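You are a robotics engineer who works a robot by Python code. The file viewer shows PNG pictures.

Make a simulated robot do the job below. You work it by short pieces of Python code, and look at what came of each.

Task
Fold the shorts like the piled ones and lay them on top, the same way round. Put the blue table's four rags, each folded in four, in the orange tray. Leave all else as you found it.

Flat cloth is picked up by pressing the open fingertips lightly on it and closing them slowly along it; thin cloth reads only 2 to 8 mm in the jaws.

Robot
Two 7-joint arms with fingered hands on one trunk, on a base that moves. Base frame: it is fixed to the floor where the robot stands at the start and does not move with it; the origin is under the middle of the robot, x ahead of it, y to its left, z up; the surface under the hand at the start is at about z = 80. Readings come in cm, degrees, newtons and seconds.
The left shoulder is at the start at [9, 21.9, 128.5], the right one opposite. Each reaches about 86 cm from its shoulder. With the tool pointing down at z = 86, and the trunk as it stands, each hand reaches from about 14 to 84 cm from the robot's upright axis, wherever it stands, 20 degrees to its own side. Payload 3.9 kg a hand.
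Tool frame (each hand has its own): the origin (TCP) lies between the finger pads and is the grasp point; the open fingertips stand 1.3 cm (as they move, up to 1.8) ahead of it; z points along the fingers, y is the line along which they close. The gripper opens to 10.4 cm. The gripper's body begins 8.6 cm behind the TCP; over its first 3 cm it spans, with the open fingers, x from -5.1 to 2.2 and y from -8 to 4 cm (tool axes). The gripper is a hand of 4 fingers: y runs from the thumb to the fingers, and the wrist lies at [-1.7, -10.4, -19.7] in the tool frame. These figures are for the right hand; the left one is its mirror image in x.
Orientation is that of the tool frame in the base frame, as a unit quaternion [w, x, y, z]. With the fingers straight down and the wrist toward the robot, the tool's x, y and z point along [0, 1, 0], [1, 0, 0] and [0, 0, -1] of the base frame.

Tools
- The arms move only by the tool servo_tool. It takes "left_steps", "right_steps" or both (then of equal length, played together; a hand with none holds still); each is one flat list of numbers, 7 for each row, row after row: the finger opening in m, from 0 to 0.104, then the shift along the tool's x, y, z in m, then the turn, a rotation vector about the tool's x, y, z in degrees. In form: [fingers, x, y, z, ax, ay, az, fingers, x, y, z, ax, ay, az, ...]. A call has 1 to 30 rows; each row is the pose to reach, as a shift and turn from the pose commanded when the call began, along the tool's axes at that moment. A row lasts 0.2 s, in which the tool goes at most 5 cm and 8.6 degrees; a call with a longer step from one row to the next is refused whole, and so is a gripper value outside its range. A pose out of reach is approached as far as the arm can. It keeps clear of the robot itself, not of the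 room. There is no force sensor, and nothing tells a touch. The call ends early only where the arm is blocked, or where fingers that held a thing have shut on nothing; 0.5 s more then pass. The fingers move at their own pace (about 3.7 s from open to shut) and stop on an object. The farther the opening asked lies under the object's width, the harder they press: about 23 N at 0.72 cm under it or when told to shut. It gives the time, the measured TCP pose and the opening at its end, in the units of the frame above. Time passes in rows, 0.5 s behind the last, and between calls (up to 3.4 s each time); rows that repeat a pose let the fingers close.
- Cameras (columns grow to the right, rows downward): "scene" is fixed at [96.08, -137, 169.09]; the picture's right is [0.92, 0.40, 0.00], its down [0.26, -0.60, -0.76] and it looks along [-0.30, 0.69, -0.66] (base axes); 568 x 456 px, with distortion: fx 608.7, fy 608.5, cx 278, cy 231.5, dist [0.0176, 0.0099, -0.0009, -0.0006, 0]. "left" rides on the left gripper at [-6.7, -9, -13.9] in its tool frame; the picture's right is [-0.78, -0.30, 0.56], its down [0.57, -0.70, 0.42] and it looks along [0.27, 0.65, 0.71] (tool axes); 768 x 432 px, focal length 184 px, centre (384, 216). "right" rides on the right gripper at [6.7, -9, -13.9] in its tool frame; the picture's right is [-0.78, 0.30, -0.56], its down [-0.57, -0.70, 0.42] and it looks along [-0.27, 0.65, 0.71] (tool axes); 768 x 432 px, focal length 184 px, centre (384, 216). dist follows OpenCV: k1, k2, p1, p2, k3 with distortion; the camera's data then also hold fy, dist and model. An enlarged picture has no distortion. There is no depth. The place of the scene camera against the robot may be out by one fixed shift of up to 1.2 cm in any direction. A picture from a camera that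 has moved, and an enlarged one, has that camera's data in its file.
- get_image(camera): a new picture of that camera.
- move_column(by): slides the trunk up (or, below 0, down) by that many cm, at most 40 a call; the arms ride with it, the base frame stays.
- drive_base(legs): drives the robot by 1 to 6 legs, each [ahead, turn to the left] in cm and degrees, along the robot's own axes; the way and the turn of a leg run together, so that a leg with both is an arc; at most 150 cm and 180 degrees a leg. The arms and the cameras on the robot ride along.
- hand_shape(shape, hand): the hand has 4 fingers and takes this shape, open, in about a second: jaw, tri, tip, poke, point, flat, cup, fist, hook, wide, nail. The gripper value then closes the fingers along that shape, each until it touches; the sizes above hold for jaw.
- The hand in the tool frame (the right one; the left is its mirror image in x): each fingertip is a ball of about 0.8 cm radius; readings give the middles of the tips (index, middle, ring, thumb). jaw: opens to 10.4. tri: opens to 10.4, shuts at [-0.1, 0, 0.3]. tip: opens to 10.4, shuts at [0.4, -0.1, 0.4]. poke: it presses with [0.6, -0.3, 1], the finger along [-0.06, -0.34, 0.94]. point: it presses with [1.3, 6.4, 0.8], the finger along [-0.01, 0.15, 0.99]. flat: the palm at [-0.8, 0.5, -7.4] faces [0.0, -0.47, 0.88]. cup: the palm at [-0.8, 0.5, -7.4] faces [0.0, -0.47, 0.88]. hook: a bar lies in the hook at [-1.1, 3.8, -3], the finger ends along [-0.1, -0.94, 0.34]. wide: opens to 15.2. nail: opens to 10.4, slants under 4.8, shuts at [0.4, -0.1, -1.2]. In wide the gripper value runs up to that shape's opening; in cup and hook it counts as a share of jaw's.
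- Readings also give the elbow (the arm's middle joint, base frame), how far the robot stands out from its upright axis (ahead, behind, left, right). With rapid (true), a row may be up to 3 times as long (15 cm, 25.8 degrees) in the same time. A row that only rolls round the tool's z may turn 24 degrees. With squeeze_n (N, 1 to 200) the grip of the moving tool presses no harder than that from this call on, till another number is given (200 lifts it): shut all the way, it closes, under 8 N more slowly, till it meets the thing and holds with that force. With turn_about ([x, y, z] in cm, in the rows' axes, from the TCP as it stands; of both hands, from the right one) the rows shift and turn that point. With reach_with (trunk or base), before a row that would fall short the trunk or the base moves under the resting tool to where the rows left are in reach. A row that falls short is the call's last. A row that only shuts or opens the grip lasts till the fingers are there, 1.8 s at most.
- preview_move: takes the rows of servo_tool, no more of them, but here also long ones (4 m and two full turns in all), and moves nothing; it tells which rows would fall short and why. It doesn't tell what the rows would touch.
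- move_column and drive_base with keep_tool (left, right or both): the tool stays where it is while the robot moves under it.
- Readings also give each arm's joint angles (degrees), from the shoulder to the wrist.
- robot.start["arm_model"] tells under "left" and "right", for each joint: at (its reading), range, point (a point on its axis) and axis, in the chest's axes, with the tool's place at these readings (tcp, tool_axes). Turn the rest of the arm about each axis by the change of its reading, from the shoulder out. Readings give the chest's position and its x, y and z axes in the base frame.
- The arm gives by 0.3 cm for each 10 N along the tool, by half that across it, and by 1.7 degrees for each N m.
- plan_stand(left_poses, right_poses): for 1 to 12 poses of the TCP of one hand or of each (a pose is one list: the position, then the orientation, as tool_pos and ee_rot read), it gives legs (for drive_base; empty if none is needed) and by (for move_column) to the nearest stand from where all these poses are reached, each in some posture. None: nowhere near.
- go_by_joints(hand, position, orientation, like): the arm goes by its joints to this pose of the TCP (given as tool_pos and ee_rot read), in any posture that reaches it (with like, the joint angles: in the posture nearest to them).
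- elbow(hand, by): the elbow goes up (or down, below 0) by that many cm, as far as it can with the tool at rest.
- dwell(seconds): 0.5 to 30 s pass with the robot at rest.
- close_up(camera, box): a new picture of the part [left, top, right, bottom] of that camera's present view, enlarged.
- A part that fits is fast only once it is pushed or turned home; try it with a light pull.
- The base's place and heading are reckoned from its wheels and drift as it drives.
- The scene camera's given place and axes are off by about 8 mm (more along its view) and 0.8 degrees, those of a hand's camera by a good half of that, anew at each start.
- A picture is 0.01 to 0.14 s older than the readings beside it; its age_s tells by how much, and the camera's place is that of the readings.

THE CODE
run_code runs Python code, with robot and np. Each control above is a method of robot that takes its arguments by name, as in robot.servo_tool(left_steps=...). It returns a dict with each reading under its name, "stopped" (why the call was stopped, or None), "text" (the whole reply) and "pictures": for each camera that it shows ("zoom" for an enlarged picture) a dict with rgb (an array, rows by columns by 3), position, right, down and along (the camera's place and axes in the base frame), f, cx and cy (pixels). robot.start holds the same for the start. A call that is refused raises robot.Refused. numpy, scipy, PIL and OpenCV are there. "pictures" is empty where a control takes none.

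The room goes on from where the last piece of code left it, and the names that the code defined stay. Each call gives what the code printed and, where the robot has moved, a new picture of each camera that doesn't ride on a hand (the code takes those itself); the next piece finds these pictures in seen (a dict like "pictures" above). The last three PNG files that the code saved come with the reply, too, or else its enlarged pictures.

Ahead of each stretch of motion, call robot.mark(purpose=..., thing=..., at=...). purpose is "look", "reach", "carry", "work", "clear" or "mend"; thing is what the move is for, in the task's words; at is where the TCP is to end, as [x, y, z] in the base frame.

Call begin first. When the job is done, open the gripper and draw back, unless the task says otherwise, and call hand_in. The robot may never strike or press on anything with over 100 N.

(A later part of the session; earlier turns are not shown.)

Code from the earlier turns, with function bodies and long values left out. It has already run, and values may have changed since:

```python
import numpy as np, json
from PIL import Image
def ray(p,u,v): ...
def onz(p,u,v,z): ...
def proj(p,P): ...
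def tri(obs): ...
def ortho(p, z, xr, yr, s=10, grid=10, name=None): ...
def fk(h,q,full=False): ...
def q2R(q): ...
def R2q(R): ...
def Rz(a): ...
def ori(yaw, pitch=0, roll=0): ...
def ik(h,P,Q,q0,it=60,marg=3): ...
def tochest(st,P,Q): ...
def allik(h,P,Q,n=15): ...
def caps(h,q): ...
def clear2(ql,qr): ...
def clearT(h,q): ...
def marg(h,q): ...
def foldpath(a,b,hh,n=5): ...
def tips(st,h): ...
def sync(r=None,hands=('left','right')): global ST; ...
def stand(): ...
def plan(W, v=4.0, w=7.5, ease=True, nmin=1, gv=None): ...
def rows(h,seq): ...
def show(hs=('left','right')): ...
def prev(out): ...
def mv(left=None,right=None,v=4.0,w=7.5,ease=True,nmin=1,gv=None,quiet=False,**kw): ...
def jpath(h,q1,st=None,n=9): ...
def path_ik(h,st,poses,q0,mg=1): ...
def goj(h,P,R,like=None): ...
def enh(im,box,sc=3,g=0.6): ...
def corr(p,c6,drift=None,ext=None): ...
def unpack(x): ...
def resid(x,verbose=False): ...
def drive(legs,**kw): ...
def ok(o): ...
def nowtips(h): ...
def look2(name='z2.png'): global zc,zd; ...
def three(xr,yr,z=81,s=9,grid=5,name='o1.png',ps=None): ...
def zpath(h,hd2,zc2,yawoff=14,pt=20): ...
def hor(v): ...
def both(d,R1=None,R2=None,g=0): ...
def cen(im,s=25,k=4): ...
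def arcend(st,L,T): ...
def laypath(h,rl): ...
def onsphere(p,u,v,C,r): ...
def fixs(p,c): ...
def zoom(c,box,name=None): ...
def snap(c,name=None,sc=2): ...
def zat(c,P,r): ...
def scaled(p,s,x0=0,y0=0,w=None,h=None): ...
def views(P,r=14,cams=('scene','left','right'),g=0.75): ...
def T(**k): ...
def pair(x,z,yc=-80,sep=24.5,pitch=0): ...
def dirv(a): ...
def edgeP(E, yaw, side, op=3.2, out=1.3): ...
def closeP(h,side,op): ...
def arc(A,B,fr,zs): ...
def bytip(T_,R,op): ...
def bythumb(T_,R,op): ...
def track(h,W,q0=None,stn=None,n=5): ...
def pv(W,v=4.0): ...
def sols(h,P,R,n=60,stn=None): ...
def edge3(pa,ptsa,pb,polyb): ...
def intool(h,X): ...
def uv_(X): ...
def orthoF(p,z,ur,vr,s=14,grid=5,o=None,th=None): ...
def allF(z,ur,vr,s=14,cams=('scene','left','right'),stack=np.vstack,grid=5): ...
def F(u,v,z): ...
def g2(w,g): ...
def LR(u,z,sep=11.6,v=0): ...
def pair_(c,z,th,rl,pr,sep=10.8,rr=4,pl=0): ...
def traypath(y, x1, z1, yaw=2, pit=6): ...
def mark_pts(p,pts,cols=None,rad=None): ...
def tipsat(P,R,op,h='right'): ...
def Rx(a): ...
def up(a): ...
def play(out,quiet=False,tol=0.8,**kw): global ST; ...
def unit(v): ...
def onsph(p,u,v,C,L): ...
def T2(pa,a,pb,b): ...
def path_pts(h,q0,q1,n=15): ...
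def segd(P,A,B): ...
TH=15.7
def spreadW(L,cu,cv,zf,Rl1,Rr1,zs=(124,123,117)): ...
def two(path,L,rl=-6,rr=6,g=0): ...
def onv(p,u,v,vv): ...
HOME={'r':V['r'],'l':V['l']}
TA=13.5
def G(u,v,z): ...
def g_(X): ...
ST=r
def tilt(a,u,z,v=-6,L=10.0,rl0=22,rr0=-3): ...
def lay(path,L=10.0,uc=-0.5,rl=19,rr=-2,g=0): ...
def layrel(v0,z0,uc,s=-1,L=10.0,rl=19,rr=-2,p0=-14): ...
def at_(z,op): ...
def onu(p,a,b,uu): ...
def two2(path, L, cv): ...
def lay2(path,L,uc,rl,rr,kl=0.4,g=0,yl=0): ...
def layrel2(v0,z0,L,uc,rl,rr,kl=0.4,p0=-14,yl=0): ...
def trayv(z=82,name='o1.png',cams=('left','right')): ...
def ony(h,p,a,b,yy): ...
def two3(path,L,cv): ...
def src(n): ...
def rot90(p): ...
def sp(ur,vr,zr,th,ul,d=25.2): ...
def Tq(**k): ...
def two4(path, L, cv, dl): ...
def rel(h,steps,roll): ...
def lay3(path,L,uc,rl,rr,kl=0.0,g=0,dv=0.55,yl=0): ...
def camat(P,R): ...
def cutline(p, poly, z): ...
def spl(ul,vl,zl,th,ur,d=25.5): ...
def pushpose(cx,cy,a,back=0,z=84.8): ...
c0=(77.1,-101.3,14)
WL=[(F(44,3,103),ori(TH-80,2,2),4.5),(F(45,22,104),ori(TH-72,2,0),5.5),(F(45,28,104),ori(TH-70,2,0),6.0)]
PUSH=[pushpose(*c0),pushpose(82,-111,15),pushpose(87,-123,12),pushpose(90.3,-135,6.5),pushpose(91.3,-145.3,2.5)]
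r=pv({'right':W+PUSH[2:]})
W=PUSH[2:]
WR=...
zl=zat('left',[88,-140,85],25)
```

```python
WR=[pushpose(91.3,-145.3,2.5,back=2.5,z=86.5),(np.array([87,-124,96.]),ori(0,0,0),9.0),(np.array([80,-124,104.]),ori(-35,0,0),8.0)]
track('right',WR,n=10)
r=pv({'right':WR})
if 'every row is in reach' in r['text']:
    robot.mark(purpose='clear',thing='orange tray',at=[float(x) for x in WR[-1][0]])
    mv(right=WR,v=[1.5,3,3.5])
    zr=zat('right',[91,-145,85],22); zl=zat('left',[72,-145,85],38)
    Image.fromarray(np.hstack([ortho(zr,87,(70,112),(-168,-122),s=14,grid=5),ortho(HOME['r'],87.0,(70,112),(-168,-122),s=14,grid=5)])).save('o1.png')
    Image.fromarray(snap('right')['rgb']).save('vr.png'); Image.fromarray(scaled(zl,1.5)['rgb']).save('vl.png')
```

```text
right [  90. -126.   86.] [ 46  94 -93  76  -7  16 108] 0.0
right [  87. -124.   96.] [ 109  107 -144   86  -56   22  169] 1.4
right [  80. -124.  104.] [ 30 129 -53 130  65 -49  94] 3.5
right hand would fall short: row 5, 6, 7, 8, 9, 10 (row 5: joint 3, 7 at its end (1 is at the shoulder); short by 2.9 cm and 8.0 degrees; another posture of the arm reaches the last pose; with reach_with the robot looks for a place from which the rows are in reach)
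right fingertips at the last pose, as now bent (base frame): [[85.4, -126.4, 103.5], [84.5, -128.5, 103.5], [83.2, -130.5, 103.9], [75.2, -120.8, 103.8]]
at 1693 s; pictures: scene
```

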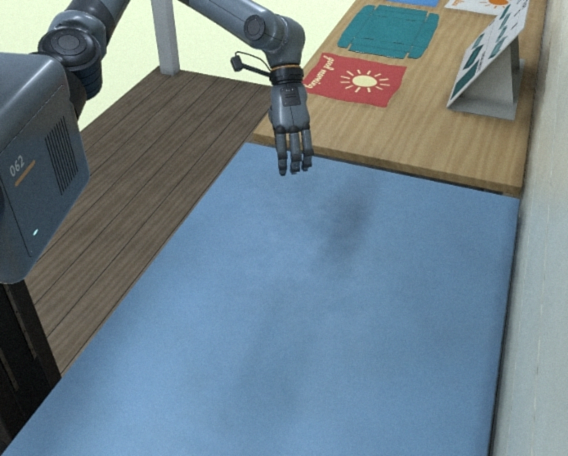

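```python
cands={'a':[(np.array([88,-122,96.]),ori(22,14,0),9.0),(np.array([84,-119,104.]),ori(26,26,0),8.0)],
 'b':[(np.array([88,-122,96.]),ori(28,14,-6),9.0),(np.array([85,-119,104.]),ori(35,25,-10),8.0)],
 'c':[(np.array([89,-123,95.]),ori(20,16,0),9.0),(np.array([87,-122,102.]),ori(15,32,0),8.0)]}
for k,w in cands.items():
    W=[pushpose(91.3,-145.3,2.5,back=2.5,z=86.5)]+w; print(k); track('right',W,n=10)
    r=robot.preview_move(right_steps=rows('right',plan({'right':W},v=3)['right'][:30])); print(r['text'][:160])
```

```text
a
right [  90. -126.   86.] [ 46  94 -93  76  -7  16 108] 0.0
right [  88. -122.   96.] [ 22 111 -62 104  37   7  64] 0.0
right [  84. -119.  104.] [ 39 128 -74 124  83  14  20] 0.0
every row is in reach
right fingertips at the last pose, as now bent (base frame): [[88.3, -115.8, 106.0], [89.6, -117.7, 106.2], [90.6, -119.8, 106.6], [79.3, 
b
right [  90. -126.   86.] [ 46  94 -93  76  -7  16 108] 0.0
right [  88. -122.   96.] [ 19 112 -58 106  46   5  48] 0.0
right [  85. -119.  104.] [ 37 127 -71 123  85  12   9] 0.0
every row is in reach
right fingertips at the last pose, as now bent (base frame): [[88.8, -115.1, 105.8], [90.3, -116.9, 106.3], [91.4, -118.9, 107.1], [80.7, 
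c
right [  90. -126.   86.] [ 46  94 -93  76  -7  16 108] 0.0
right [  89. -123.   95.] [-12 106 -26 100  45   4  55] 0.0
right [  87. -122.  102.] [-40  76  21 114  37 -11  41] 0.0
every row is in reach
right fingertips at the last pose, as now bent (base frame): [[91.6, -119.7, 104.6], [92.6, -121.8, 104.8], [93.1, -124.1, 105.2], [82.3,
at 1693 s; pictures: scene
```

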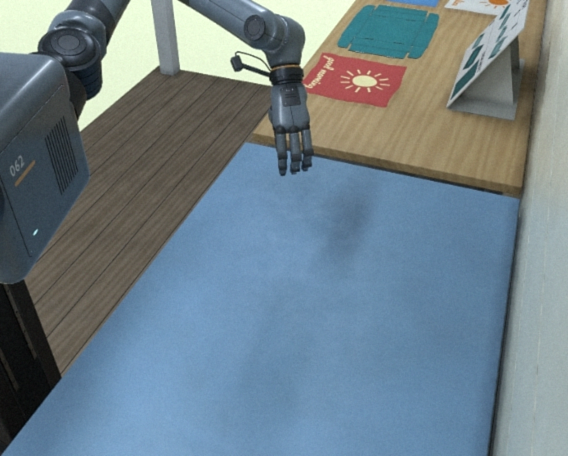

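```python
WR=[pushpose(91.3,-145.3,2.5,back=2.5,z=86.5)]+cands['a']
robot.mark(purpose='clear',thing='orange tray',at=[float(x) for x in WR[-1][0]])
mv(right=WR,v=[1.5,3,3])
zl=zat('left',[72,-145,85],36)
Image.fromarray(np.hstack([ortho(zat('left',[88,-140,85],25),87,(70,112),(-168,-122),s=14,grid=5),ortho(HOME['l'],87.0,(70,112),(-168,-122),s=14,grid=5)])).save('o1.png')
Image.fromarray(np.vstack([snap('right')['rgb'],snap('left')['rgb']])).save('vr.png'); Image.fromarray(scaled(zl,1.5)['rgb']).save('vl.png')
```

```text
right [84.15, -119.17, 103.92] err [ 0.15 -0.17 -0.08] rot 0.6 gap 8.44 q [84, 127, -118, 119, 38, 9, 51] tipz [105.4  105.56 106.07 101.62]
at 1695 s; pictures: scene, o1.png, vr.png, vl.png
```

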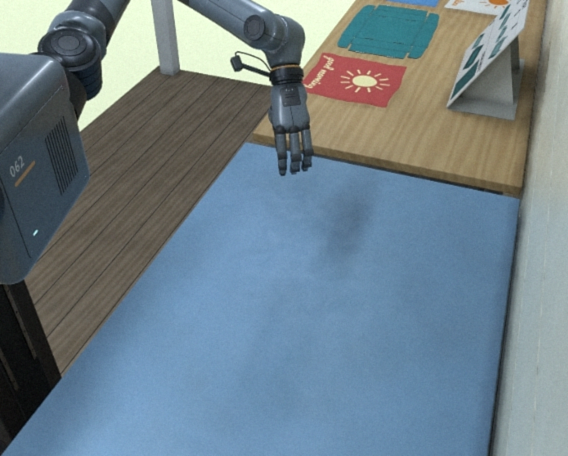

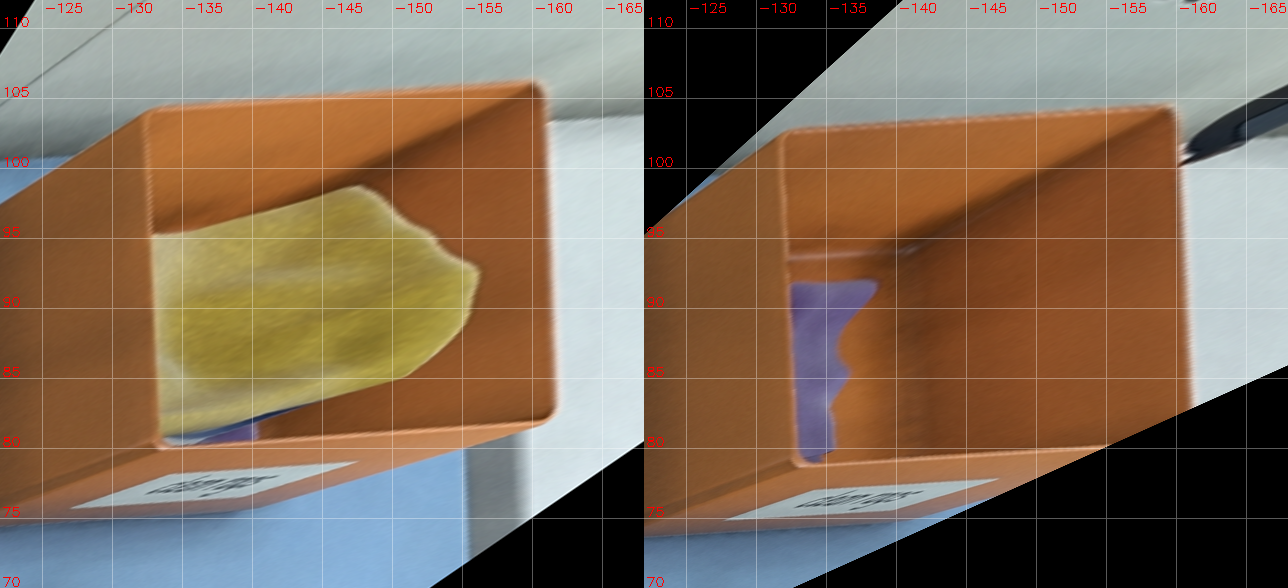

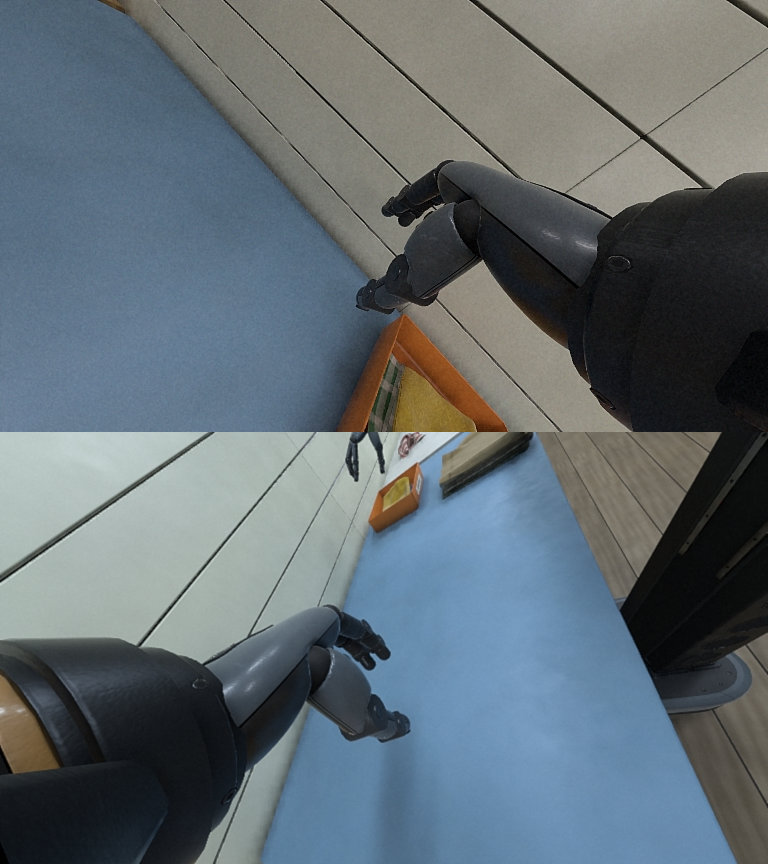

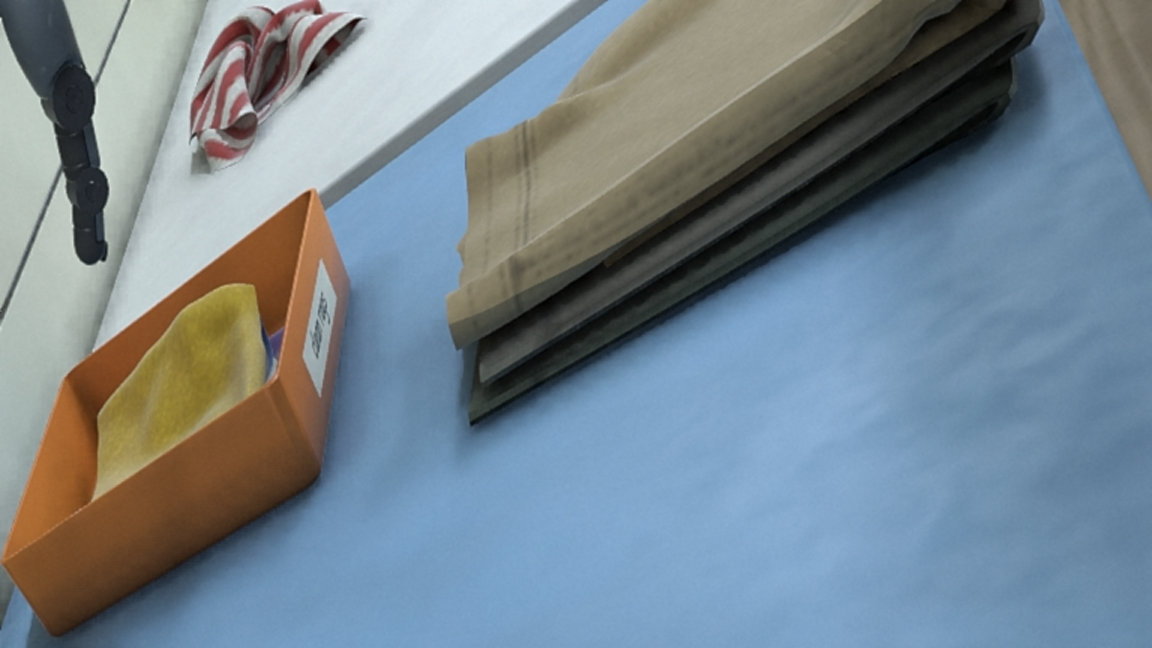

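```python
z=zoom('right',[335,305,520,432]); Image.fromarray((255*(z['rgb']/200.).clip(0,1)**0.75).astype(np.uint8)).save('vr.png')
show()
```

```text
left [58.1, -46.76, 103.92] err [ 0.16  0.01 -0.08] rot 0.3 gap 6.08 q [76, 110, -77, 126, 134, -51, -51] tipz [103.54 103.59 104.05 103.46]
right [84.15, -119.17, 103.92] err [ 0.15 -0.17 -0.08] rot 0.6 gap 8.44 q [84, 127, -118, 119, 38, 9, 51] tipz [105.4  105.56 106.07 101.62]
at 1695 s; pictures: vr.png
```

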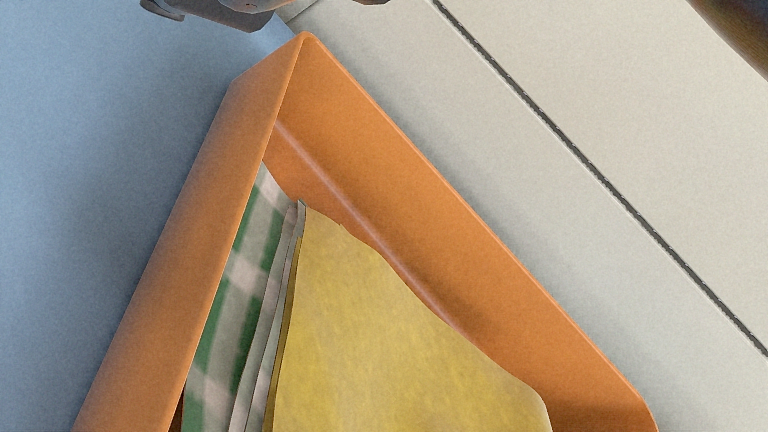

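Request:
hand_in()

```text
Handed in.
```

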